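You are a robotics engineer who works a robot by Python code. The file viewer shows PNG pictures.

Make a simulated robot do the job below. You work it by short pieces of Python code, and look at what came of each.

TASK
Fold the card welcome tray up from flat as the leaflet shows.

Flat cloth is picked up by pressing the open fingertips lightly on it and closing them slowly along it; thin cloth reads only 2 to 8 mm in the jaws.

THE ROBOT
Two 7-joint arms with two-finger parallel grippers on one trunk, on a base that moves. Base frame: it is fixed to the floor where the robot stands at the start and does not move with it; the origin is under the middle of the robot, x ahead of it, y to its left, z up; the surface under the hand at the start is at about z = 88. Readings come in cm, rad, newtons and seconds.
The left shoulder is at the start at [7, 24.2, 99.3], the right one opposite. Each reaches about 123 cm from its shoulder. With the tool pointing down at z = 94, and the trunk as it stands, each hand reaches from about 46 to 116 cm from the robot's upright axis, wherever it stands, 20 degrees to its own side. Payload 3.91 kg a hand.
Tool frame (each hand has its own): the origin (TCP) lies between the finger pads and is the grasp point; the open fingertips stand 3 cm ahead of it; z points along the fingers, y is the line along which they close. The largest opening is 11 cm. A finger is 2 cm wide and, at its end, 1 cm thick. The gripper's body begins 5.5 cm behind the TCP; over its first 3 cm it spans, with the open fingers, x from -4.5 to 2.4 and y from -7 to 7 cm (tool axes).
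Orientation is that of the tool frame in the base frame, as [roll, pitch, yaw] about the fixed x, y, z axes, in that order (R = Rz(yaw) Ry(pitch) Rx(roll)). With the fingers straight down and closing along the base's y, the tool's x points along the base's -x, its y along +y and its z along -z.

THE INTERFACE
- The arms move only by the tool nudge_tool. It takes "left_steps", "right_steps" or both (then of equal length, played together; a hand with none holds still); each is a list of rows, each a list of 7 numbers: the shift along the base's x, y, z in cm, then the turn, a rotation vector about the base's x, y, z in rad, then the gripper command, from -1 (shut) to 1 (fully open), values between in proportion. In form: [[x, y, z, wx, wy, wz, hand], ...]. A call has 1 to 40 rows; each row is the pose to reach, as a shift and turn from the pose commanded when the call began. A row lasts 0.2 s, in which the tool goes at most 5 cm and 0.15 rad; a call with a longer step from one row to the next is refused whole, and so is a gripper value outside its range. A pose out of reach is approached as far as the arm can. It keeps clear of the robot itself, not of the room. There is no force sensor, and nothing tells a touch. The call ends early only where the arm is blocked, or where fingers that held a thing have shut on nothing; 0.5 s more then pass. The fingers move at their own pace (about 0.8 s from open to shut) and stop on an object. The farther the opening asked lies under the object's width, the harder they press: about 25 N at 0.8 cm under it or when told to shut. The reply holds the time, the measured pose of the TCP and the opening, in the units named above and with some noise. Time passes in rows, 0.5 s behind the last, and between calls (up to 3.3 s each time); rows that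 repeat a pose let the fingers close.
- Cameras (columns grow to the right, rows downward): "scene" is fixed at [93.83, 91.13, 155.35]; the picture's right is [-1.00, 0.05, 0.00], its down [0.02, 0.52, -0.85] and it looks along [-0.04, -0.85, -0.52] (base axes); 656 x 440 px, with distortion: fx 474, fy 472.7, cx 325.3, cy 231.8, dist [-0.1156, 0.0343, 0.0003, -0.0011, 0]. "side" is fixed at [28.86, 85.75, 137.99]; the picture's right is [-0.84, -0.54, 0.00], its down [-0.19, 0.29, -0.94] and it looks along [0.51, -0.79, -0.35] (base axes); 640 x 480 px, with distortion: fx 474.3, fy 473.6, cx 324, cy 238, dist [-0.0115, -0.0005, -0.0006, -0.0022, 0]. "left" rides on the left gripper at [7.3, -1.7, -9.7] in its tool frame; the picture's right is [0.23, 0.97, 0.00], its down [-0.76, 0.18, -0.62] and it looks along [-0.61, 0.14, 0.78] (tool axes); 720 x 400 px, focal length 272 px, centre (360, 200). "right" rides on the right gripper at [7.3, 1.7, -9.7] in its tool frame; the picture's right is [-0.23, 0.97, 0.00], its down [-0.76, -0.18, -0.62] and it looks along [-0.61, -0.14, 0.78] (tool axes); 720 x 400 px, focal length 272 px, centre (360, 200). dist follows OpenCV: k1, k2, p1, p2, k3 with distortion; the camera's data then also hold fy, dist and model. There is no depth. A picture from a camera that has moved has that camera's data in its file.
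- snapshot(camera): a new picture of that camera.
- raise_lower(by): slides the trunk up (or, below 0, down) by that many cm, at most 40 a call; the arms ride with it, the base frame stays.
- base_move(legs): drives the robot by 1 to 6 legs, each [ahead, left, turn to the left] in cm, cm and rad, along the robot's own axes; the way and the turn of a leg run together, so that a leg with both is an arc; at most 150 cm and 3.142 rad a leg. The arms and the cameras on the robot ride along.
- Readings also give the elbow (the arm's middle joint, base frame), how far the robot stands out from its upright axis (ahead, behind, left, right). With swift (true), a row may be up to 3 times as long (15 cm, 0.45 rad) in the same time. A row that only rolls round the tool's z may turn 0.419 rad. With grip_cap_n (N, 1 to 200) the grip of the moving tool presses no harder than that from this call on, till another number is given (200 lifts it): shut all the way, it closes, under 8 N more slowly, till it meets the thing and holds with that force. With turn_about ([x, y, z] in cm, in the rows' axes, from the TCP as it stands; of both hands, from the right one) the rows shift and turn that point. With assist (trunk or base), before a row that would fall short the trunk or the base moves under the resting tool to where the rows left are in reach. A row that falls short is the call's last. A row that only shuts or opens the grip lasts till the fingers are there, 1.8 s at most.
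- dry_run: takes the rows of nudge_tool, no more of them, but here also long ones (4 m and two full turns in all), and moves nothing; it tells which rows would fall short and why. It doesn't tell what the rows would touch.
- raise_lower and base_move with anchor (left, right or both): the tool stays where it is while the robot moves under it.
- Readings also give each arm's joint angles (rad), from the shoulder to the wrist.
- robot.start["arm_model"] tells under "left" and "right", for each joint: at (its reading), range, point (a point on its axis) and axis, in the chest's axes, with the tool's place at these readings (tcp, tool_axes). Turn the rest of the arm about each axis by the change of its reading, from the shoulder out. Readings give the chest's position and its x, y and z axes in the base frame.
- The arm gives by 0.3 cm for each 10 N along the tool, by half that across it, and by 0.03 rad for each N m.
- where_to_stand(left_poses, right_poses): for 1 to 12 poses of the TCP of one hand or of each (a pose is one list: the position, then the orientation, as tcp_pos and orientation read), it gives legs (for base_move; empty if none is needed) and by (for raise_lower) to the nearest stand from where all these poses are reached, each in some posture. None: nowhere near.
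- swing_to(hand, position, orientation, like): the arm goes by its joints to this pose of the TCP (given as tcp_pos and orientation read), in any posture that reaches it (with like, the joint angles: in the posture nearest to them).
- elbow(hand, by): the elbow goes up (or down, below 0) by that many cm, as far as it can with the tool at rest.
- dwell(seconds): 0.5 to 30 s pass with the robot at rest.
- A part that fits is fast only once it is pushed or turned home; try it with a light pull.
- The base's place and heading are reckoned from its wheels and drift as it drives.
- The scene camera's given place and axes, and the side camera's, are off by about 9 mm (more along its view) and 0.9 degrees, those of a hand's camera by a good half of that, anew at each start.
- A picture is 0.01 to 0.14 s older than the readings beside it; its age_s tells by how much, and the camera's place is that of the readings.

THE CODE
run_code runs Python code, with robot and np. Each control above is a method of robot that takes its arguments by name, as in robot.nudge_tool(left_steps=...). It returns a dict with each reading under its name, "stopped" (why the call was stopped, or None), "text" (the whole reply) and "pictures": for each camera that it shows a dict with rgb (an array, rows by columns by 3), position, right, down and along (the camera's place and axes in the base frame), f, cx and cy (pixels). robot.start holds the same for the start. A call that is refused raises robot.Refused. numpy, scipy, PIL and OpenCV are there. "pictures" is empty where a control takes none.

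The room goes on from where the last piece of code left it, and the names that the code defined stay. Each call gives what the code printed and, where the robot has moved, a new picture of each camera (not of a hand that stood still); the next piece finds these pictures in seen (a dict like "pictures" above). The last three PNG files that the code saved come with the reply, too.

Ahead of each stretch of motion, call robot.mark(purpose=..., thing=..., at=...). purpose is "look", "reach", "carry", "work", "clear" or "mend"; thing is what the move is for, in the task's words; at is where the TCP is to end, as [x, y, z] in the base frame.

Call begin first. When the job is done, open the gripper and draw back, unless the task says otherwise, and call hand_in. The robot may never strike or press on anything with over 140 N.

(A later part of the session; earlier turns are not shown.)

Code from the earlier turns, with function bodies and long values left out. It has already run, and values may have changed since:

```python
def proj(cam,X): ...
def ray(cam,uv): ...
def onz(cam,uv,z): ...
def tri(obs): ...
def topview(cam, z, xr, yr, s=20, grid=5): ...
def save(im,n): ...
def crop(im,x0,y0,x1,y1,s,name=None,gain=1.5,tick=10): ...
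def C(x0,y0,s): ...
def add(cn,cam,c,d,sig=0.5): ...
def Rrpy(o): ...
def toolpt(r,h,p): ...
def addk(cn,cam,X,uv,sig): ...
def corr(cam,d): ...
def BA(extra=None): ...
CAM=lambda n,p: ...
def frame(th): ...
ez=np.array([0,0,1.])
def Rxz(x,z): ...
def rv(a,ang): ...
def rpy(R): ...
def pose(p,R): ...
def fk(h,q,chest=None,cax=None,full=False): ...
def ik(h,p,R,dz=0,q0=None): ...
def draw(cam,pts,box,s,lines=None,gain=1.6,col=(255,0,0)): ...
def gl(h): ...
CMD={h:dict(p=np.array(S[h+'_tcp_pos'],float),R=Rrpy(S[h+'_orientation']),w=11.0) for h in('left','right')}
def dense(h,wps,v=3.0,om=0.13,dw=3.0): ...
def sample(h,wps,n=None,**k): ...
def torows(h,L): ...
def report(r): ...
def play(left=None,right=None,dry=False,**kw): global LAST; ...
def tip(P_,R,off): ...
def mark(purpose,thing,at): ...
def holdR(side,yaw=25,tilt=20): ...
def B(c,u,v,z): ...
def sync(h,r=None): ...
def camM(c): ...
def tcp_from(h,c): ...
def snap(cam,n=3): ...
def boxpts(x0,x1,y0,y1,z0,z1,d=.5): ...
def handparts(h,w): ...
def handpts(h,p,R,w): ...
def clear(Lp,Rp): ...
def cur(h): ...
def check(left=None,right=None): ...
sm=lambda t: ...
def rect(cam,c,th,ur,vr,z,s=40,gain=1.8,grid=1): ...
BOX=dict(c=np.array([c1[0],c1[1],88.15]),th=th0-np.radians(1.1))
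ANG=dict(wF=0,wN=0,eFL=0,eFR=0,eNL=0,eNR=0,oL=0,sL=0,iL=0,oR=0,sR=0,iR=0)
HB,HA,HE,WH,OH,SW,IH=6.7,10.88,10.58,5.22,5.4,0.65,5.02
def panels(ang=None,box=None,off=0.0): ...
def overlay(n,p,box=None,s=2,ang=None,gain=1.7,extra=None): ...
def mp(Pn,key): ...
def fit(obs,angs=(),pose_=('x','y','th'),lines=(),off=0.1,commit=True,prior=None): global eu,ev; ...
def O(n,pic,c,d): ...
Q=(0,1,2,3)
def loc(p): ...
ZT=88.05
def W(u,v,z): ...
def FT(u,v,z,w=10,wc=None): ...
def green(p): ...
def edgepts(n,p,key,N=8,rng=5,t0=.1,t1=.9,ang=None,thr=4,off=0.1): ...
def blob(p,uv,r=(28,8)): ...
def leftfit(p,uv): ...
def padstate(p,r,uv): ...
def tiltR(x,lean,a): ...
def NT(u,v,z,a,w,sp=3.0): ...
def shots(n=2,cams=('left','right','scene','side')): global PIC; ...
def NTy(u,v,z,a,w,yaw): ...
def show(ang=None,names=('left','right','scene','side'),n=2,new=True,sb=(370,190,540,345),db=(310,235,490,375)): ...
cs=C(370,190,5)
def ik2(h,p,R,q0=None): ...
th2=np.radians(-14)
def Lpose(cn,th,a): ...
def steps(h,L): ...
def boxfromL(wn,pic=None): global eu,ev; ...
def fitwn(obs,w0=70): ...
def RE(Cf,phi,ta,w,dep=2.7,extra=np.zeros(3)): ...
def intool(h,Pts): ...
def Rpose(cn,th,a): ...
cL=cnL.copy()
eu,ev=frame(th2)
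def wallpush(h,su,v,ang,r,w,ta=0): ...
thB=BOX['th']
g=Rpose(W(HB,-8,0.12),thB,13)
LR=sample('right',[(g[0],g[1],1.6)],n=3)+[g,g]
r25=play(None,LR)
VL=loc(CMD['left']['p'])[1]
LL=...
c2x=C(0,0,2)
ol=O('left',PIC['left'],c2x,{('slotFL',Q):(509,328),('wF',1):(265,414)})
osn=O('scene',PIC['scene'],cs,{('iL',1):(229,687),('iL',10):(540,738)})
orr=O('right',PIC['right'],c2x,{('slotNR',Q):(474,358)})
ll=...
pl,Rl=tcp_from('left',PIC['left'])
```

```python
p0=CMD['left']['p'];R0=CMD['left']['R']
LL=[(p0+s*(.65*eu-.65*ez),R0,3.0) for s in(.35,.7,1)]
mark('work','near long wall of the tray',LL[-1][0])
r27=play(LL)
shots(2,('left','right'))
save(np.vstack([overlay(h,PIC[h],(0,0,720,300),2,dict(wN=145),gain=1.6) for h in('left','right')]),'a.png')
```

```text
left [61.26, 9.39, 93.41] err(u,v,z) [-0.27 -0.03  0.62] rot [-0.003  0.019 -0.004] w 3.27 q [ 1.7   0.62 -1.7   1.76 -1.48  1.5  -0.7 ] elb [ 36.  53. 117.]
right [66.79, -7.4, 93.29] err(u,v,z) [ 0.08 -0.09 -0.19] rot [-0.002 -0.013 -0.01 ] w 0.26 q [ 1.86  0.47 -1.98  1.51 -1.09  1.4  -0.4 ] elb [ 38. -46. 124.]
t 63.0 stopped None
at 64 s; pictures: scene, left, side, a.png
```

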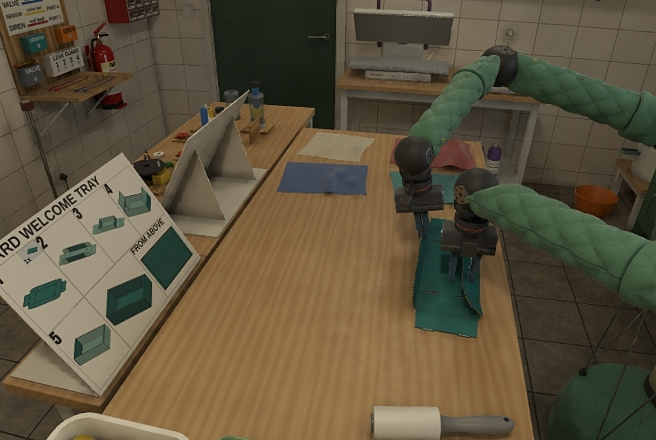

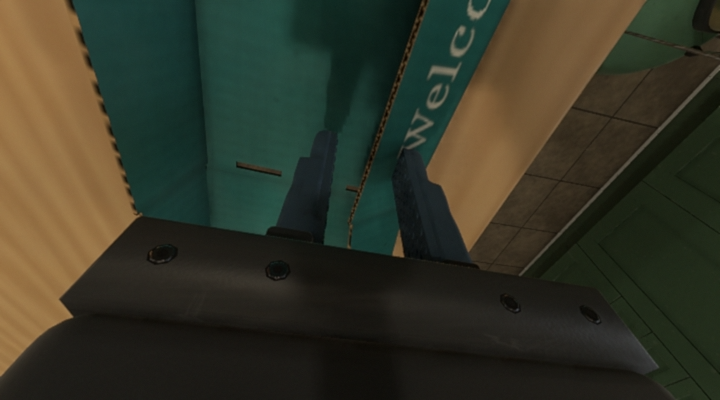

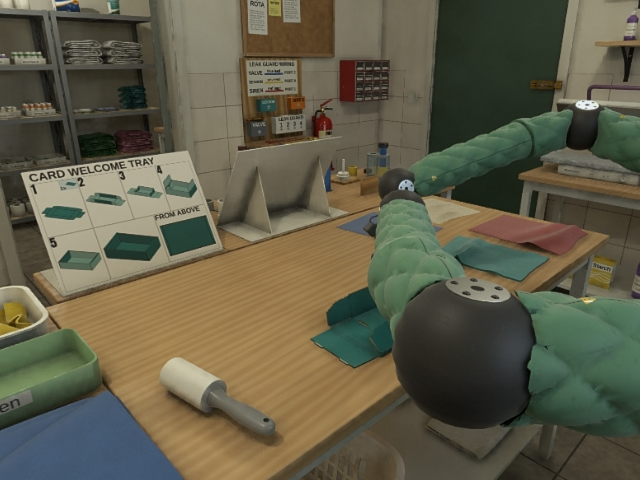

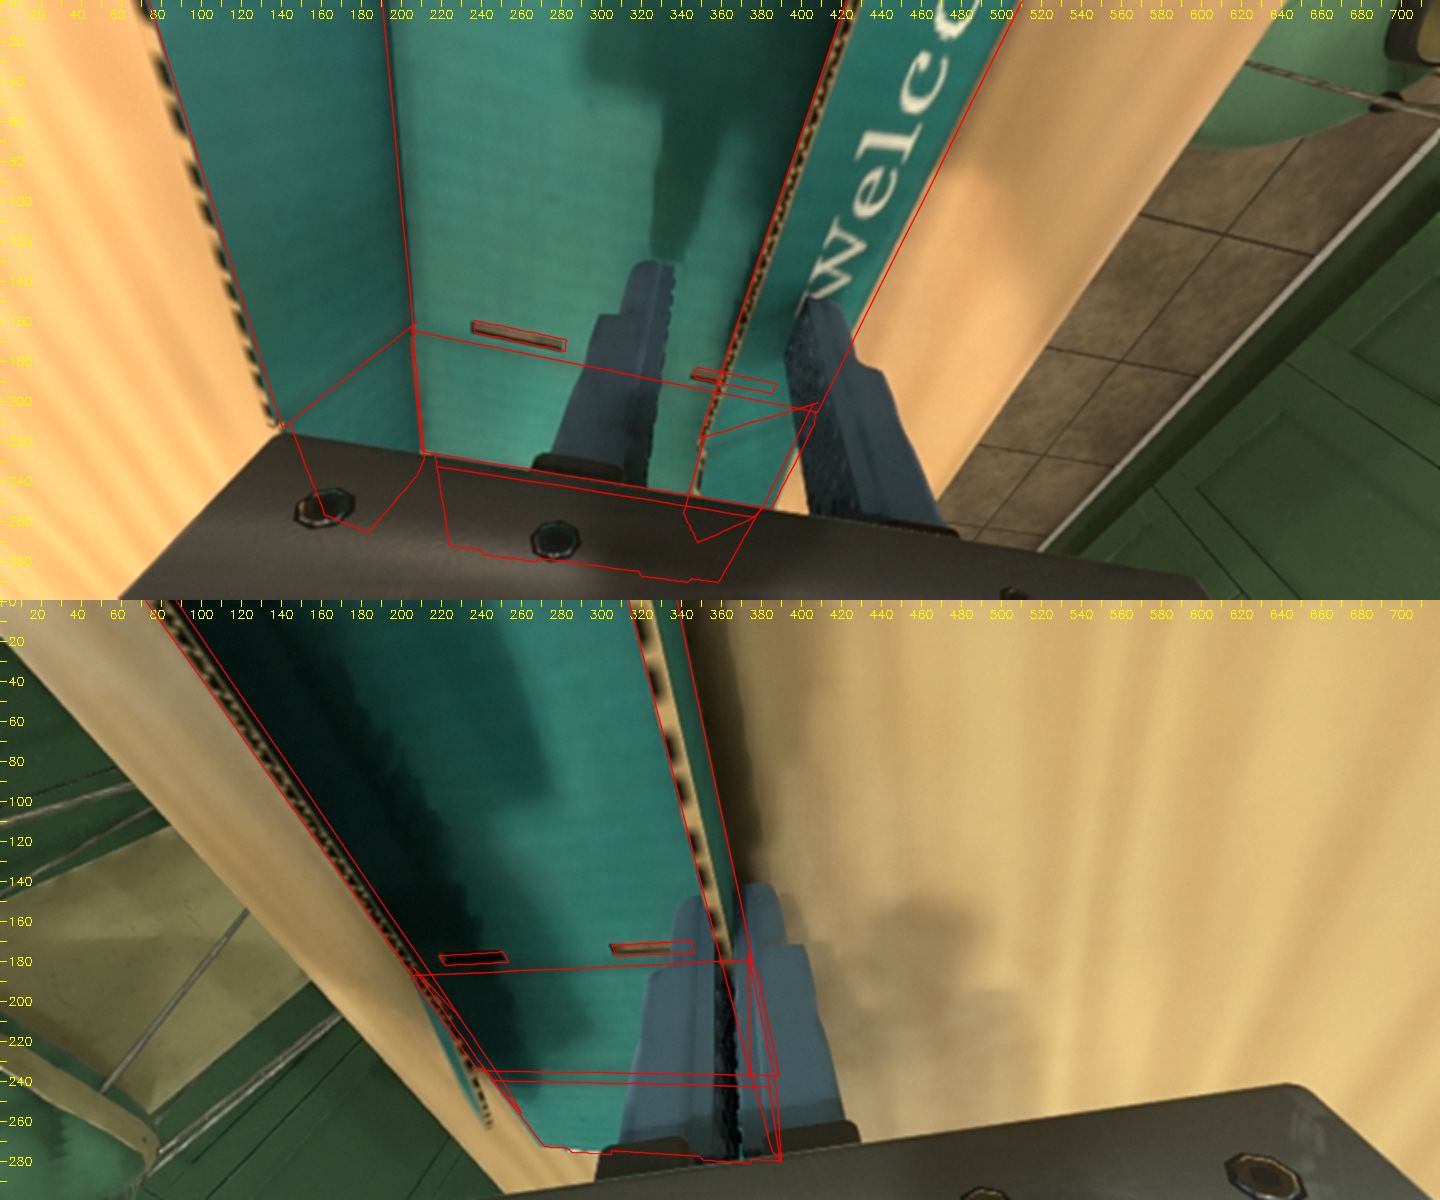

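```python
LL=[wallpush('left',-1,6.6,*a) for a in[(142,3.7,3.2,0),(126,3.5,3.5,0)]]
BOX.update(c=np.array([61.1,2.43,88.15]),th=np.radians(-14.5));eu,ev=frame(BOX['th']);ANG.update(wN=79,wF=78)
RLv=tiltR(-ev,eu,0)
def LP(u,v,z,w): return (tip(W(u,v,z),RLv,(0,w/2,3)),RLv,w)
LL+=[LP(-5.6,7.2,3.1,3.5),LP(-7,7.9,3.0,3.5),LP(-8.2,9,2.8,3.5),LP(-8.7,10.8,2.6,3.5),LP(-8.7,12.8,2.4,3.5),LP(-8.6,14.4,2.3,3.5)]
check(LL);print(steps('left',LL))
mark('reach','near left ear of the tray',LL[-1][0])
r28=play(LL);show()
```

```text
hand gap [ 2.6  3.   4.4  5.8  7.4  8.9 10.4 11.7]
lowest [np.float64(2.3), np.float64(2.29)]
(np.float64(2.0099751242241775), np.float64(0.03312558805544099))
left [58.15, 18.08, 93.26] err(u,v,z) [ 0.08  0.01 -0.09] rot [ 0.    -0.005  0.002] w 3.49 q [ 1.71  0.79 -1.72  1.89 -1.51  1.49 -0.73] elb [ 30.  60. 117.]
right [66.7, -7.32, 93.38] err(u,v,z) [-0.03 -0.04 -0.1 ] rot [-0.01  -0.001  0.008] w 0.22 q [ 1.86  0.47 -1.98  1.5  -1.09  1.41 -0.42] elb [ 38. -45. 124.]
t 66.2 stopped None
at 66 s; pictures: scene, left, side, a.png, b.png
```

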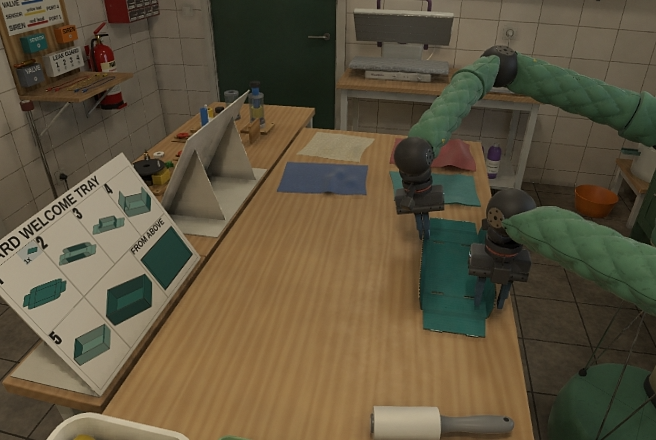

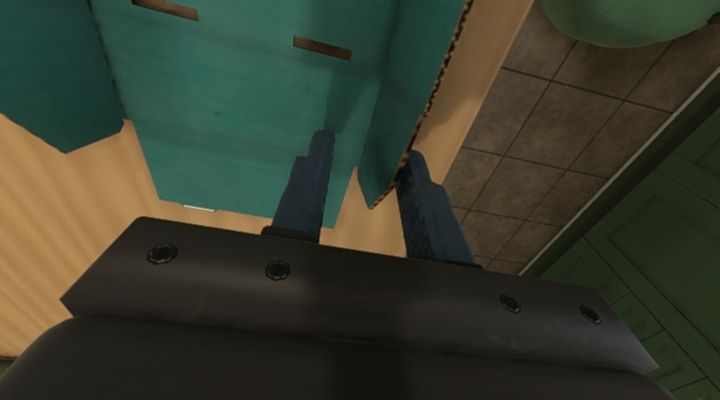

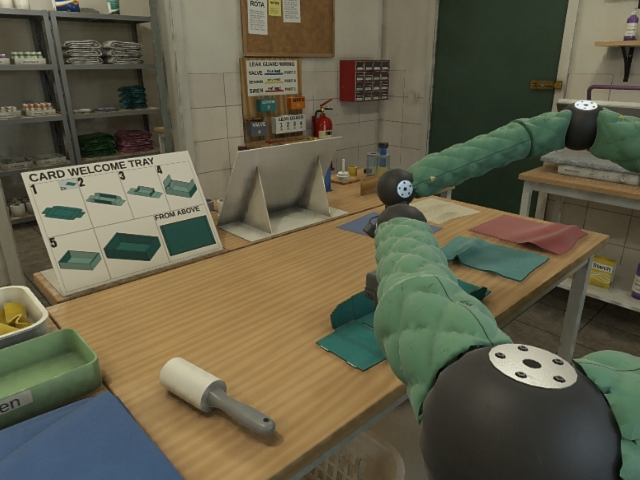

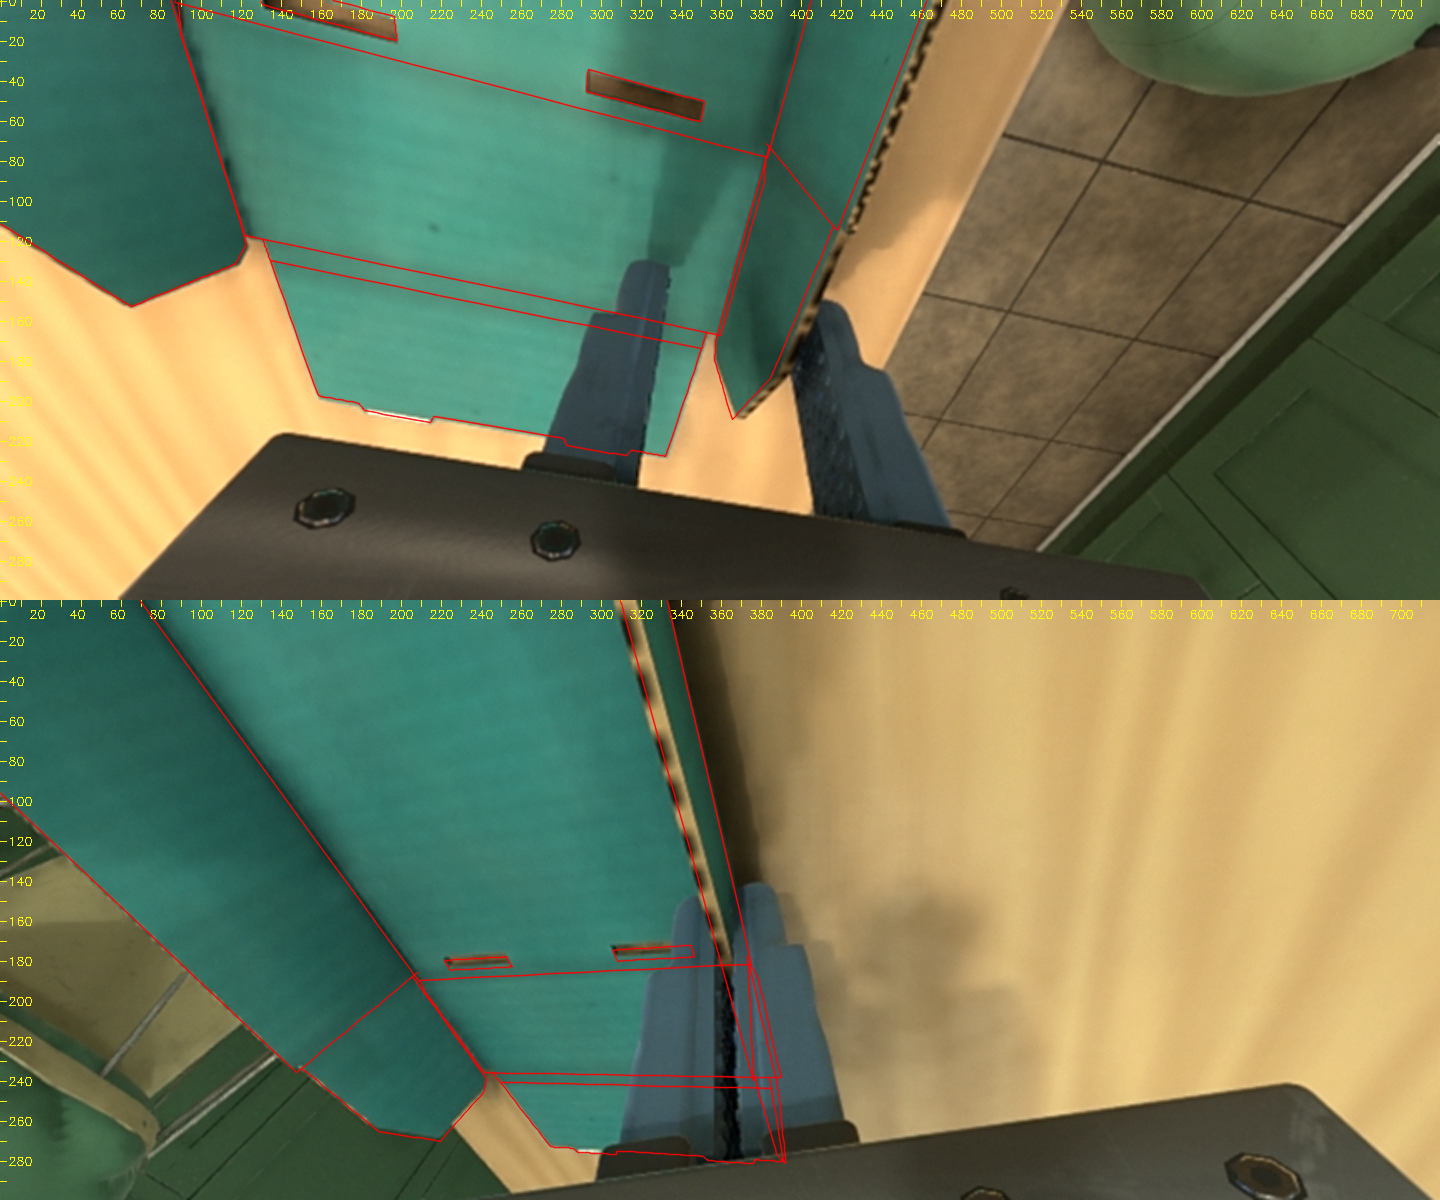

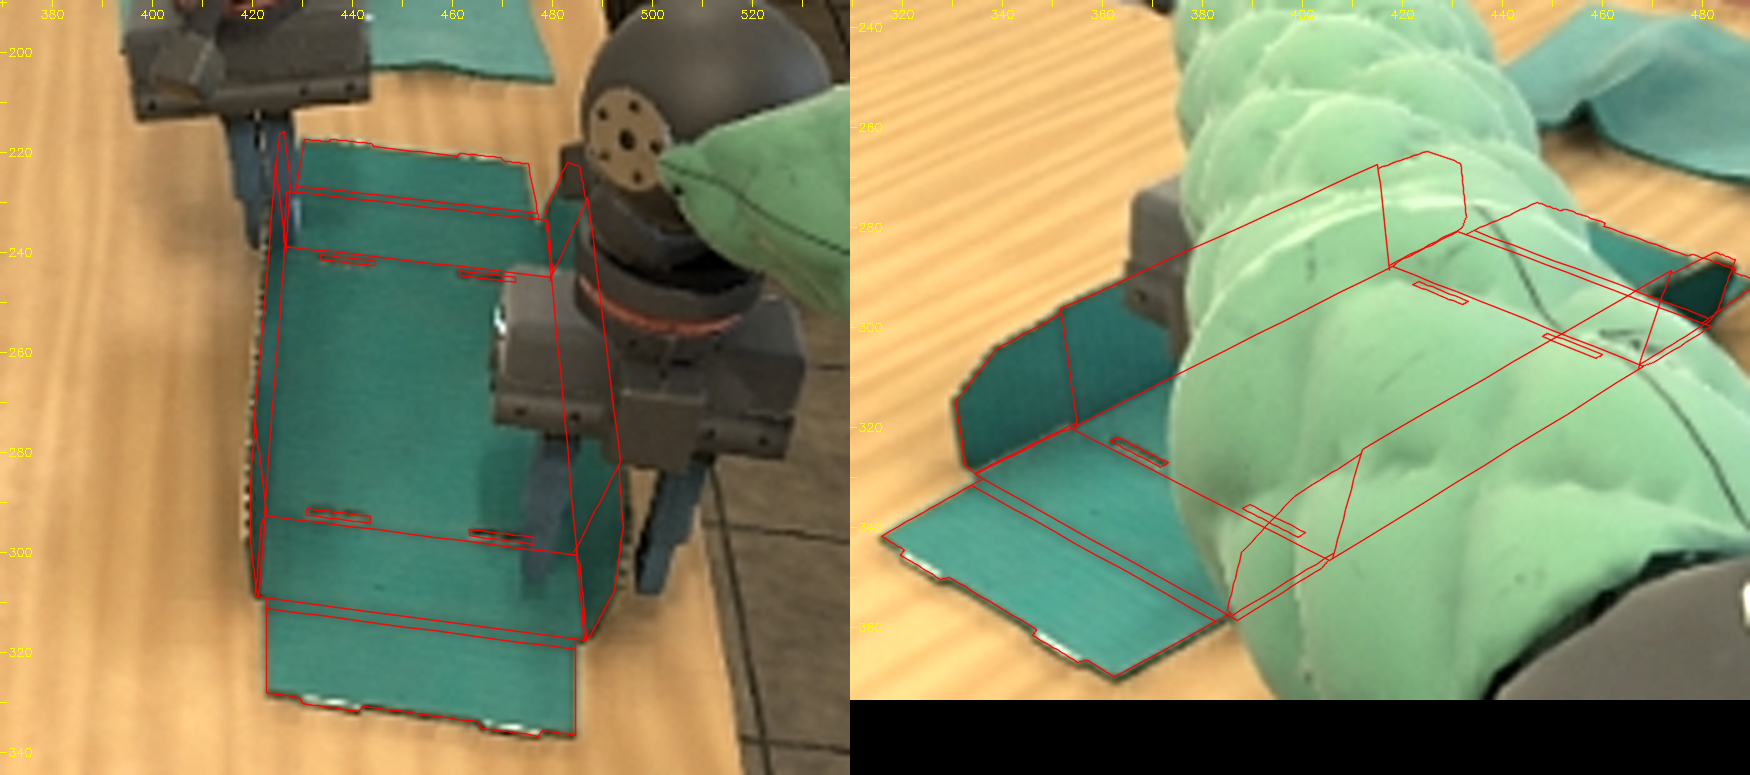

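```python
ANG['wN']=77.5
def earpush(h,su,sv,beta,w,R,l=4.0,z0=2.3,alpha=None,both=False):
    al=np.radians(alpha or ANG['wF' if su>0 else 'wN']);b=np.radians(beta)
    d=su*np.cos(al)*eu+np.sin(al)*ez;nr=-su*np.sin(al)*eu+np.cos(al)*ez
    e=sv*ev*np.cos(b)+nr*np.sin(b);n2=nr*np.cos(b)-sv*ev*np.sin(b);o=W(su*HB,sv*HE,.1)
    sg=np.sign(R[:,1]@eu*su) if not both else 1
    ys=(-w/2-.95,w/2+.95) if both else (sg*w/2,sg*(w/2+.95))
    F=np.array([(x,y,z) for x in(-1,1) for y in ys for z in(3,3-(4.7-z0))])@R.T
    sc_=F@n2;wt=np.exp((sc_-sc_.max())/.25);cp=(F*wt[:,None]).sum(0)/wt.sum()
    # unknown TCP p: plane contact, contact at l along the ear, tip height
    A=np.array([n2,e,ez]);bb=np.array([o@n2-.1-sc_.max(),o@e+l-cp@e,ZT+z0-F[:,2].min()])
    return (np.linalg.solve(A,bb),R,w)
LL=[earpush('left',-1,1,b,3.5,RLv,l=l) for b,l in[(0,3.9),(18,3.4),(38,3.5),(58,3.7),(78,4),(98,4.3),(116,4.3),(132,4.3),(145,4.3),(153,4.3)]]
print([loc(p) for p,_,_ in LL]);check(LL);print(steps('left',LL))
mark('work','near left ear of the tray',LL[-1][0])
r29=play(LL);ANG['eNL']=148;show()
```

```text
[array([-6.07, 14.48,  5.3 ]), array([-5.03, 14.73,  5.3 ]), array([-3.8 , 14.45,  5.3 ]), array([-2.63, 13.73,  5.3 ]), array([-1.5 , 12.61,  5.3 ]), array([-0.68, 11.16,  5.3 ]), array([-0.73,  9.9 ,  5.3 ]), array([-1.24,  8.86,  5.3 ]), array([-1.91,  8.16,  5.3 ]), array([-2.4 ,  7.79,  5.3 ])]
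hand gap [11.4 11.2 10.5  9.5  8.3  6.8  5.5  4.5  4.   3.8]
lowest [np.float64(2.3), np.float64(2.29)]
(np.float64(1.6635607107976154), np.float64(0.0))
left [60.66, 10.67, 93.26] err(u,v,z) [-0.09  0.07 -0.09] rot [ 0.003 -0.003  0.003] w 3.45 q [ 1.7   0.65 -1.71  1.8  -1.5   1.49 -0.68] elb [ 35.  54. 117.]
right [66.67, -7.25, 93.47] err(u,v,z) [-0.07  0.02 -0.01] rot [-0.011 -0.001  0.01 ] w 0.22 q [ 1.86  0.47 -1.98  1.5  -1.09  1.41 -0.42] elb [ 38. -46. 124.]
t 68.6 stopped None
at 69 s; pictures: scene, left, side, a.png, b.png
```

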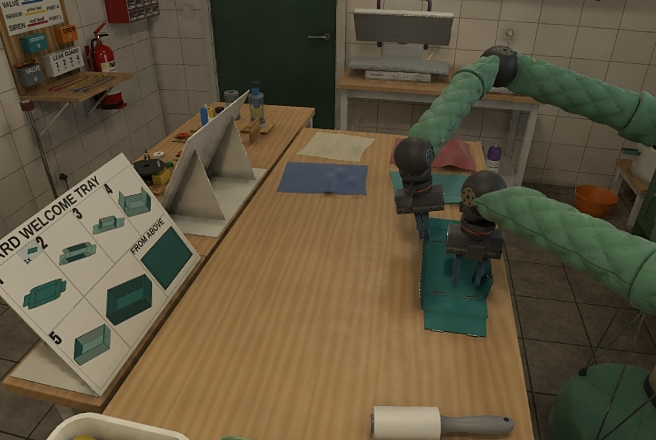

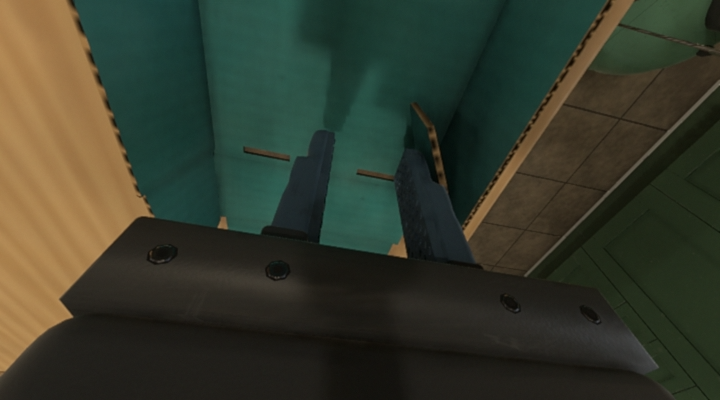

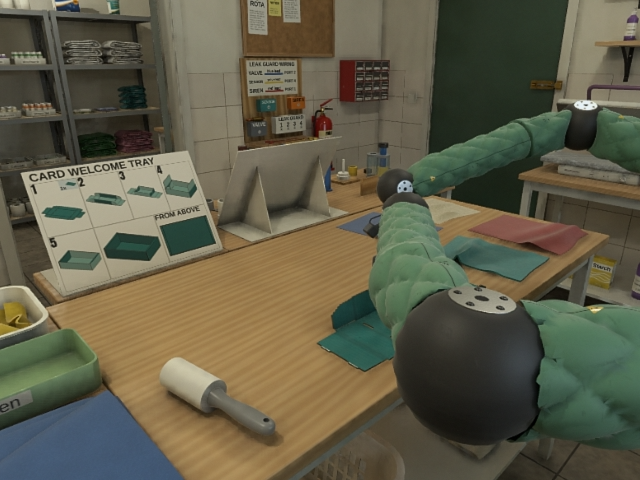

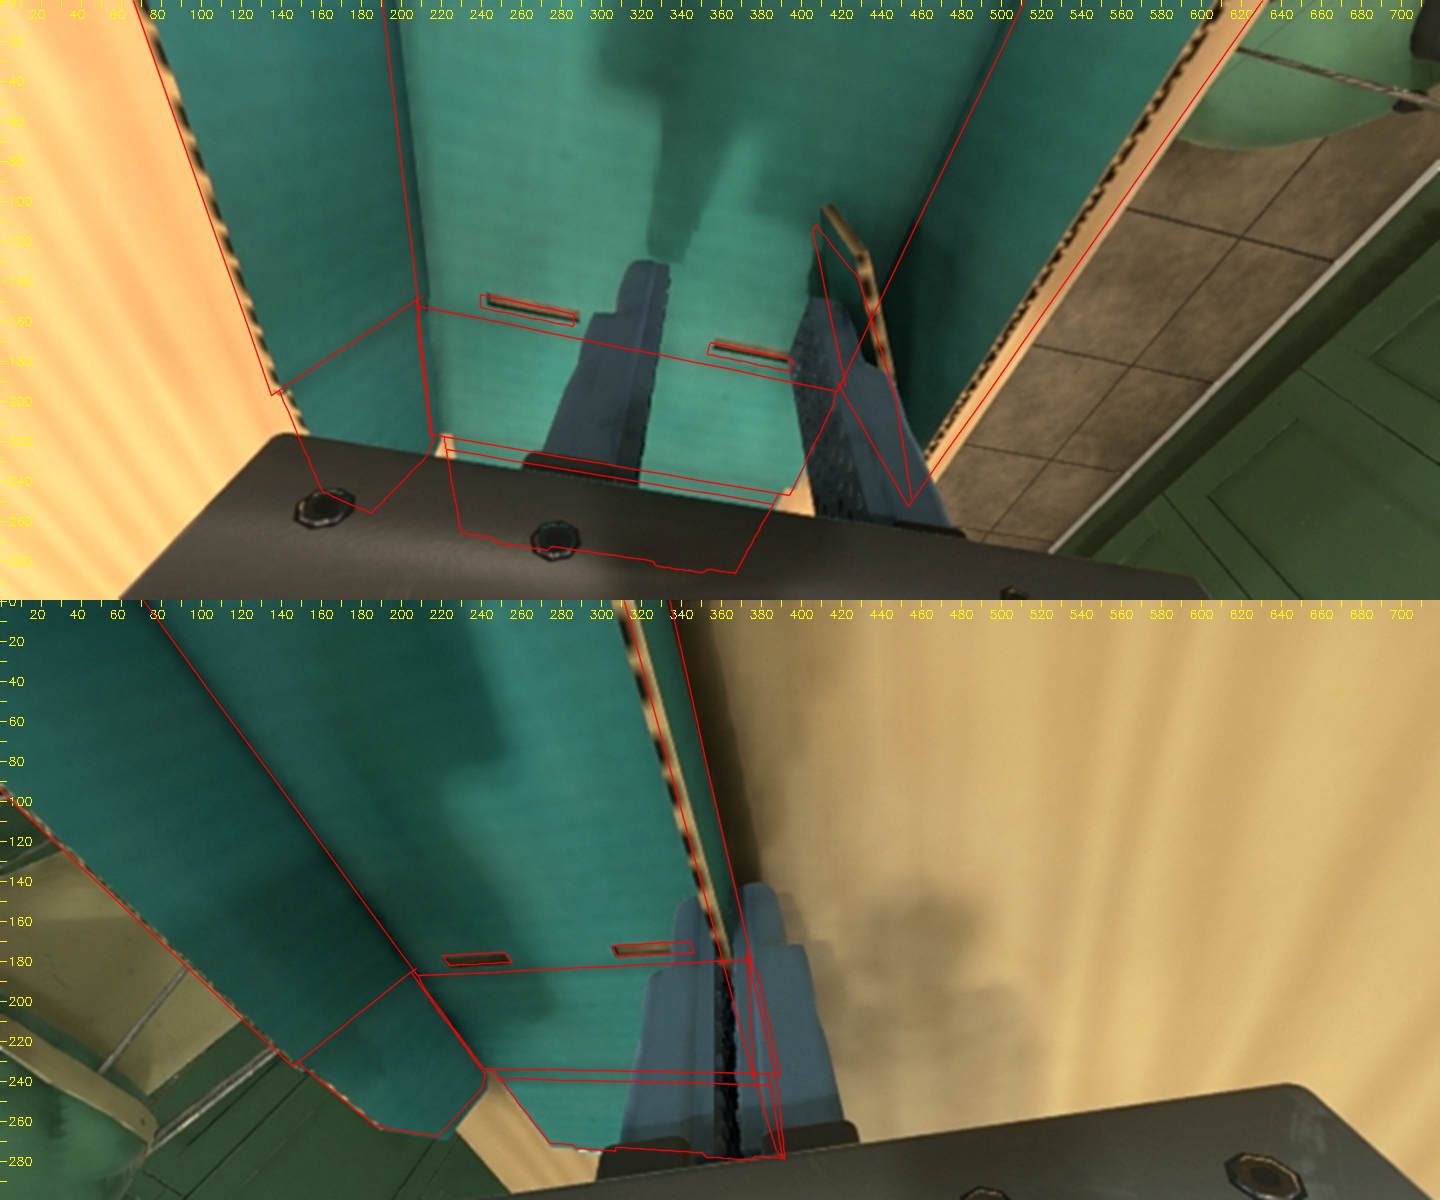

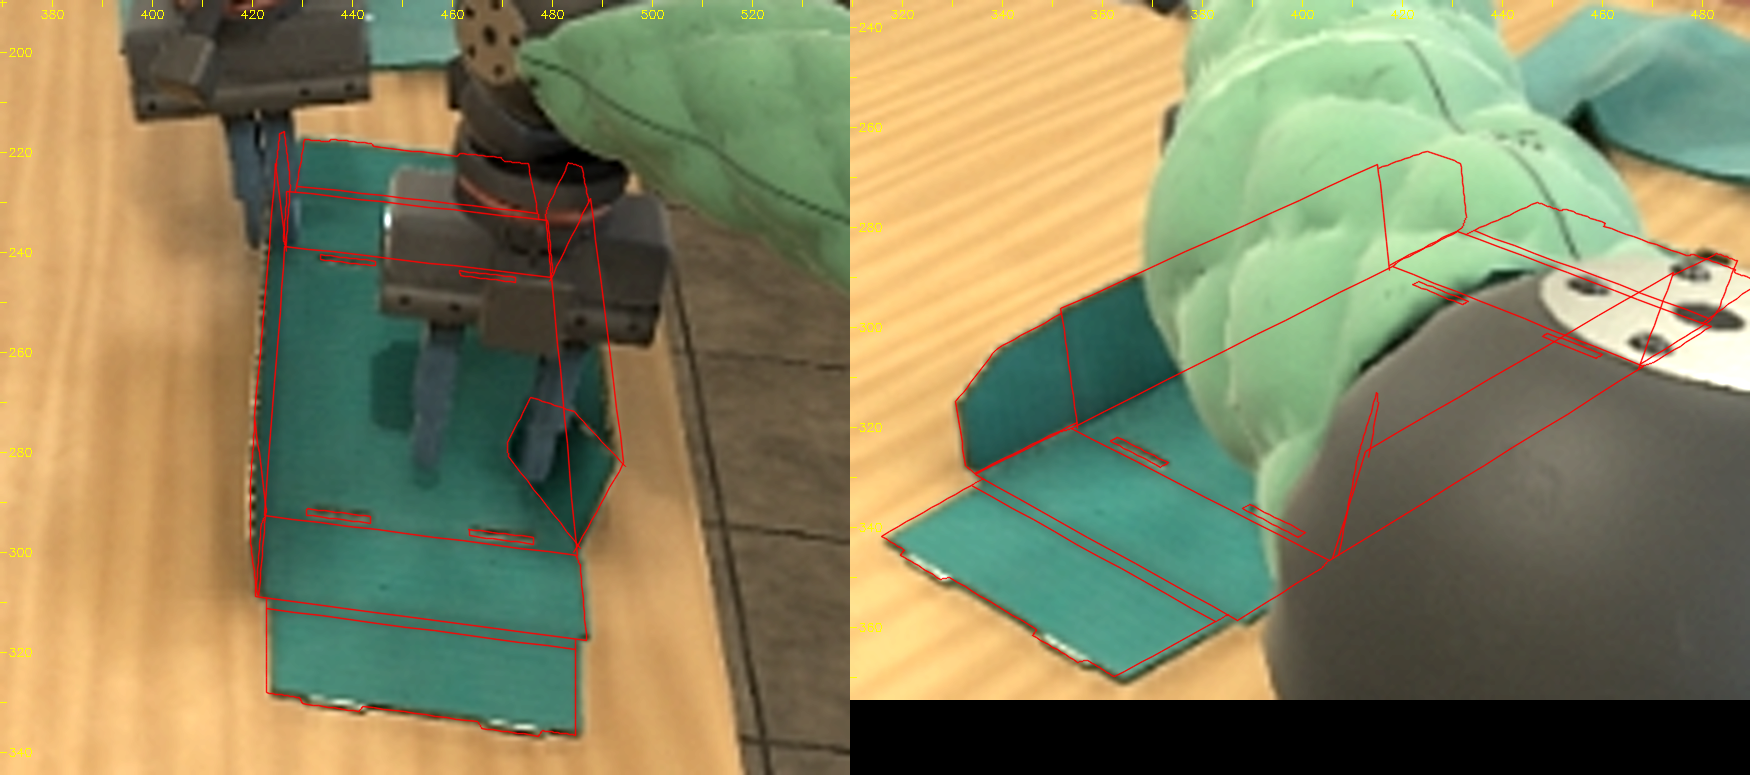

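```python
fit(O('left',PIC['left'],c2x,{('slotFL',Q):(533,308),('eNL',3):(832,205),('eNL',4):(868,253)}),angs=('wN','eNL'),pose_=('x','y'),lines=O('left',PIC['left'],c2x,[(('wN',1,2),(1210,2)),(('wN',1,2),(927,445))]),commit=False)
def LC(u,v,z,w,R=None): 
    R=RLv if R is None else R
    return (tip(W(u,v,z),R,(0,0,3)),R,w)
LL=[earpush('left',-1,1,135,3.5,RLv,l=4.4,z0=2.5),earpush('left',-1,1,112,3.2,RLv,l=4.8,z0=3.0),LC(.6,12,4,2.6),LC(2.4,13.5,5.3,1.5),LC(5,14.2,6,0),LC(7.8,14.4,6.1,0),LC(9.6,14.4,5.5,0),LC(9.9,14.4,3.8,0),LC(9.6,14.4,2.3,0)]
check(LL);print(steps('left',LL))
mark('reach','far left ear of the tray',LL[-1][0])
r30=play(LL);ANG['eNL']=88;show()
```

```text
c [60.554  1.114 88.15 ] th -14.5 {'ru': np.float64(0.0), 'rv': np.float64(0.0)} {'wN': 88.7, 'eNL': 143.5} res [  0.8 -12.8  -0.3   0.1   1.9  28.    0.6   2.1]
hand gap [4.3 5.6 6.5 5.2 3.4 2.4 2.4 2.4 2.4]
lowest [np.float64(2.3), np.float64(2.29)]
(np.float64(2.8089143810376274), np.float64(0.0))
left [74.12, 13.89, 93.35] err(u,v,z) [ 0.14 -0.05  0.  ] rot [-0.002 -0.002 -0.   ] w 0.03 q [ 1.68  0.56 -1.7   1.44 -1.48  1.5  -0.95] elb [ 38.  50. 116.]
right [66.68, -7.25, 93.48] err(u,v,z) [-0.06  0.02 -0.  ] rot [-0.009 -0.001  0.008] w 0.22 q [ 1.86  0.47 -1.98  1.51 -1.09  1.41 -0.42] elb [ 38. -46. 124.]
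t 70.8 stopped None
at 71 s; pictures: scene, left, side, a.png, b.png
```

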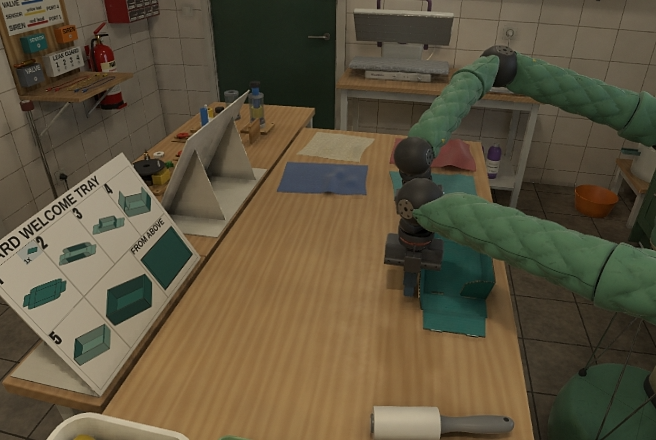

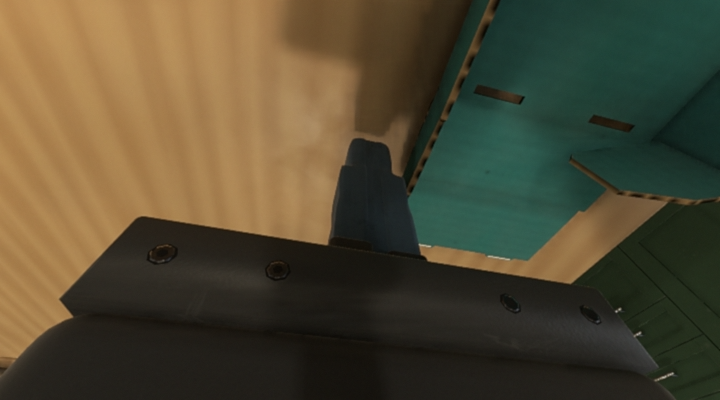

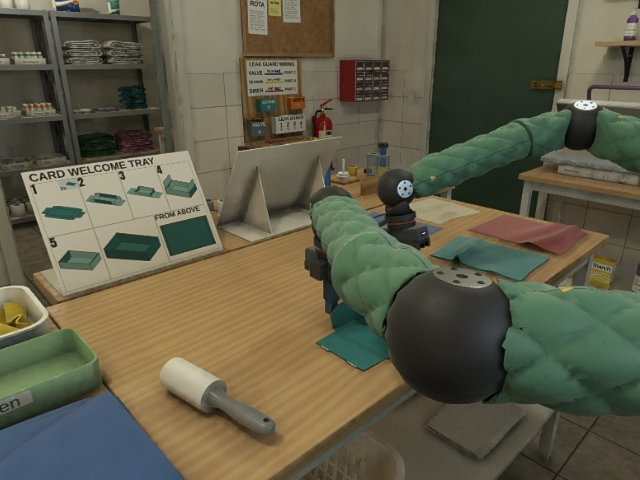

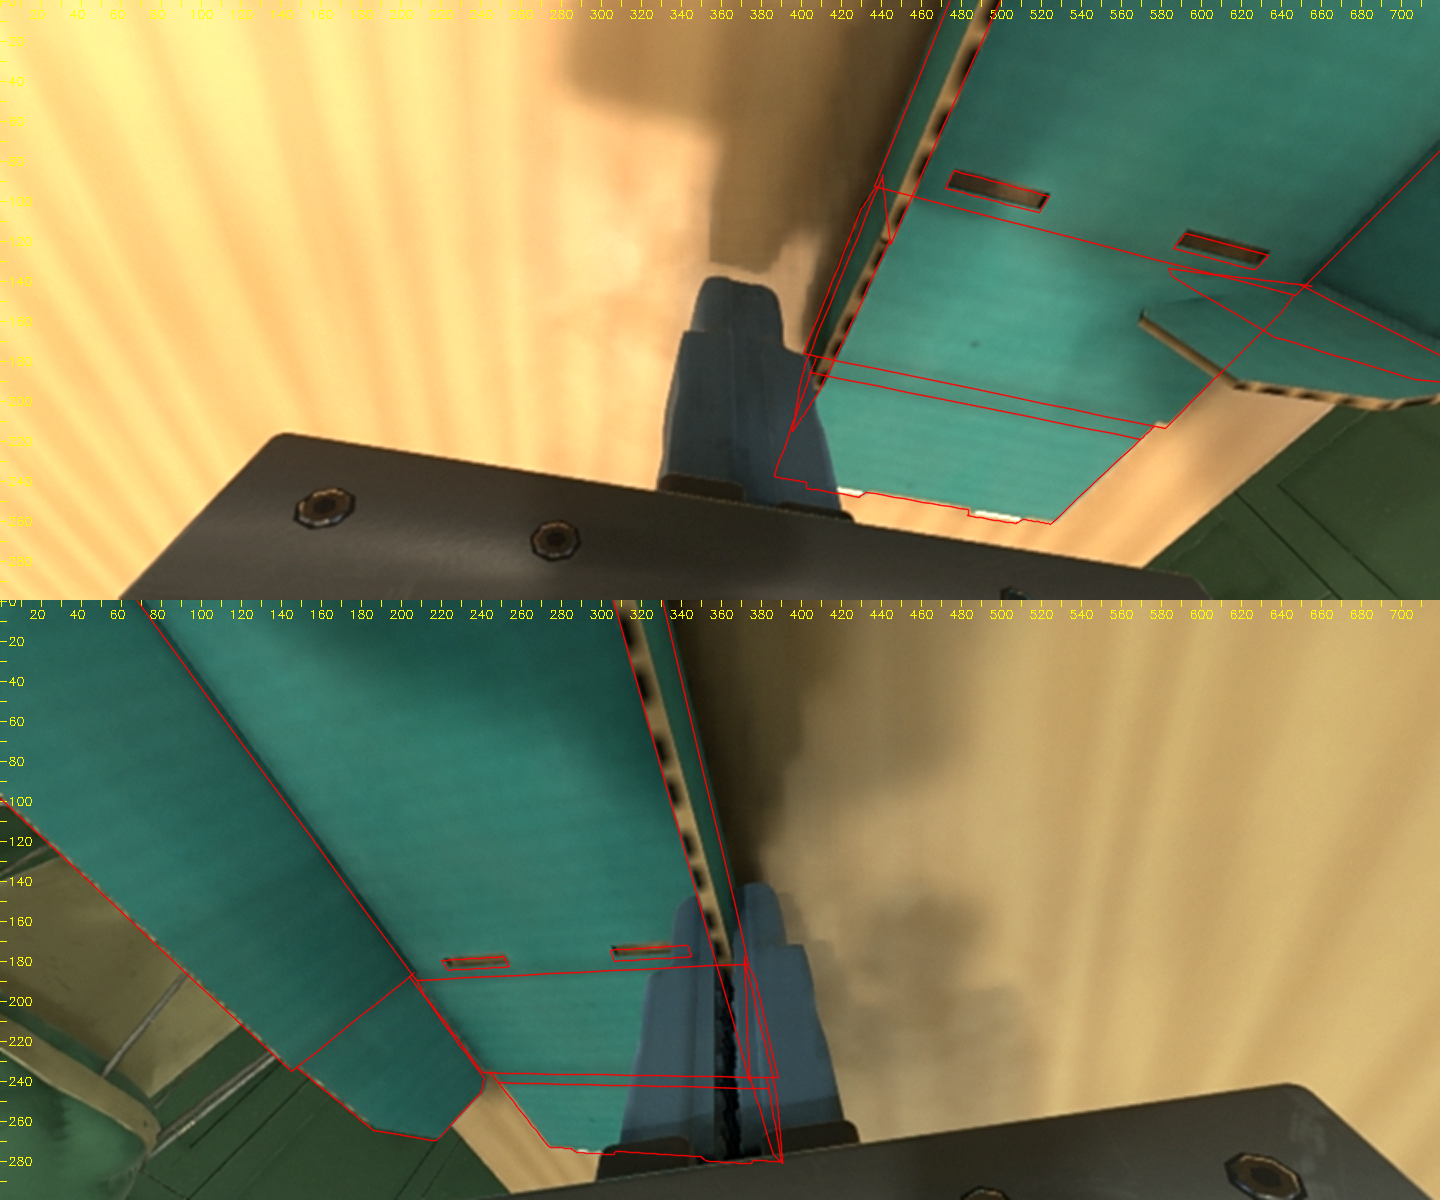

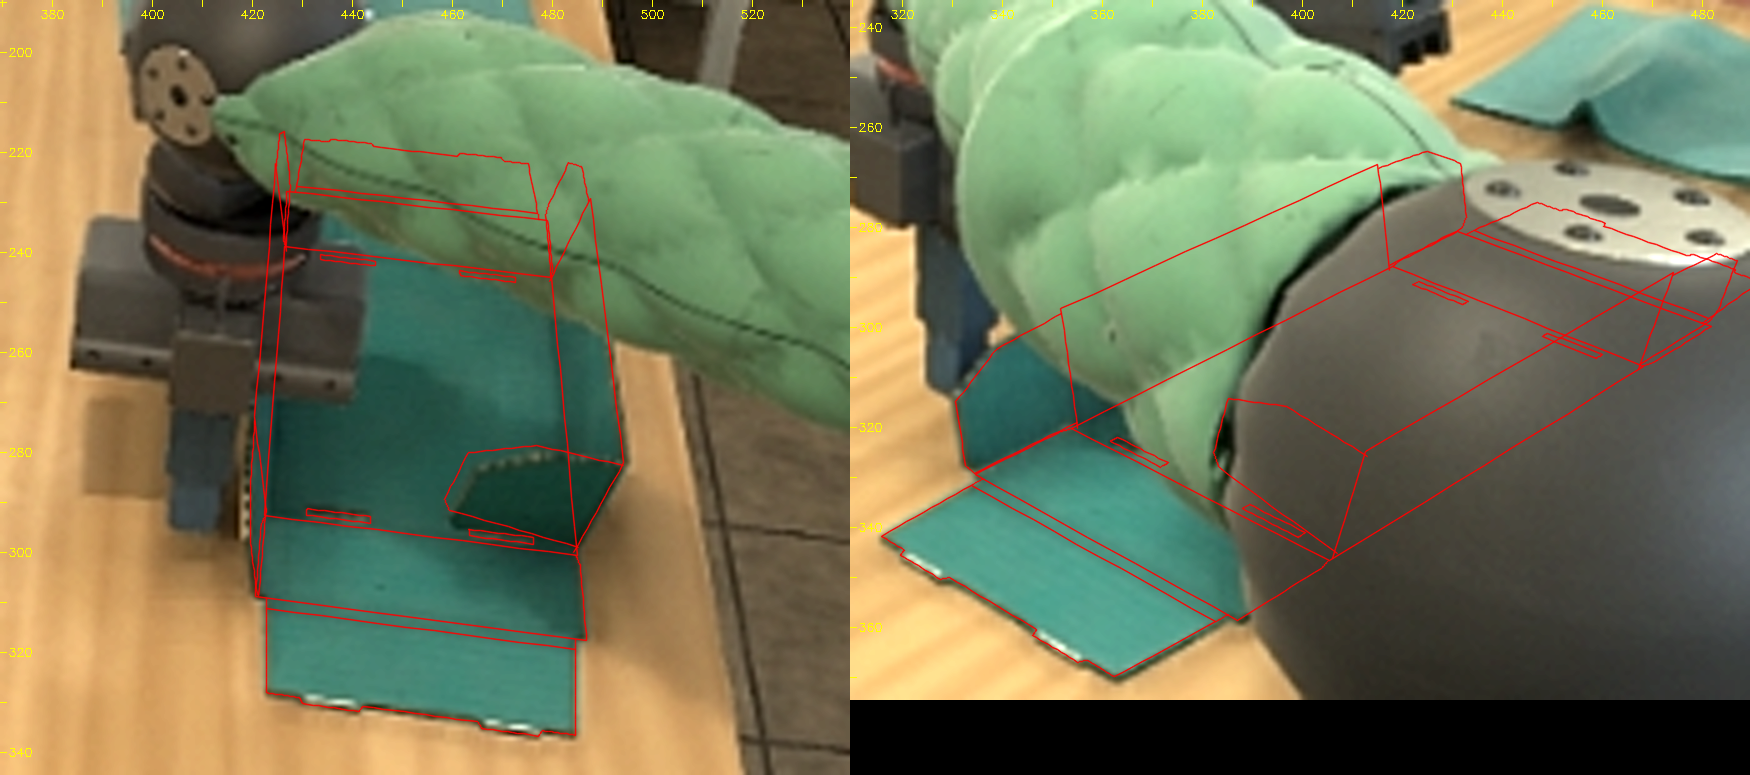

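```python
fit(O('left',PIC['left'],c2x,{('slotFL',Q):(998,191),('slotNL',Q):(1221,249),('eNL',2):(1143,318),('eNL',3):(1236,386)}),angs=('eNL',),pose_=('x','y'),off=0.0,commit=False)
ANG['eNL']=75
LL=[earpush('left',1,1,b,0,RLv,l=l,both=True) for b,l in[(0,3.8),(18,3.2),(38,3.2),(58,3.4),(78,3.6),(98,4.1),(116,4.3),(132,4.3),(147,4.3),(157,4.3)]]
print([loc(p) for p,_,_ in LL]);check(LL);print(steps('left',LL))
```

```text
c [61.018  2.432 88.15 ] th -14.5 {'ru': np.float64(0.0), 'rv': np.float64(0.0)} {'eNL': 77.2} res [ 0.2 -0.2  0.1  0.3  0.1  0.5 -0.4 -0.9]
[array([ 8.73, 14.38,  5.3 ]), array([ 7.75, 14.53,  5.3 ]), array([ 6.67, 14.2 ,  5.3 ]), array([ 5.61, 13.54,  5.3 ]), array([ 4.54, 12.53,  5.3 ]), array([ 2.76, 11.21,  5.3 ]), array([2.4 , 9.87, 5.3 ]), array([2.95, 8.83, 5.3 ]), array([3.75, 8.05, 5.3 ]), array([4.39, 7.62, 5.3 ])]
hand gap [2.4 2.5 2.2 2.  2.4 4.1 4.4 3.9 2.9 2.3]
lowest [np.float64(2.3), np.float64(2.29)]
(np.float64(2.219913279854212), np.float64(0.0))
at 71 s; pictures: none, as the robot has not moved
```

```python
LL.insert(5,earpush('left',1,1,89,0,RLv,l=3.9,both=True))
mark('work','far left ear of the tray',LL[-1][0])
r31=play(LL);ANG['eFL']=157;show()
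```

```text
left [67.3, 8.79, 93.2] err(u,v,z) [ 0.02  0.09 -0.15] rot [-0.    -0.002 -0.   ] w 0.03 q [ 1.69  0.56 -1.7   1.62 -1.48  1.49 -0.78] elb [ 37.  50. 117.]
right [66.7, -7.27, 93.5] err(u,v,z) [-0.04  0.01  0.02] rot [-0.005 -0.     0.004] w 0.22 q [ 1.86  0.47 -1.98  1.51 -1.09  1.41 -0.42] elb [ 38. -46. 124.]
t 73.5 stopped None
at 73 s; pictures: scene, left, side, a.png, b.png
```

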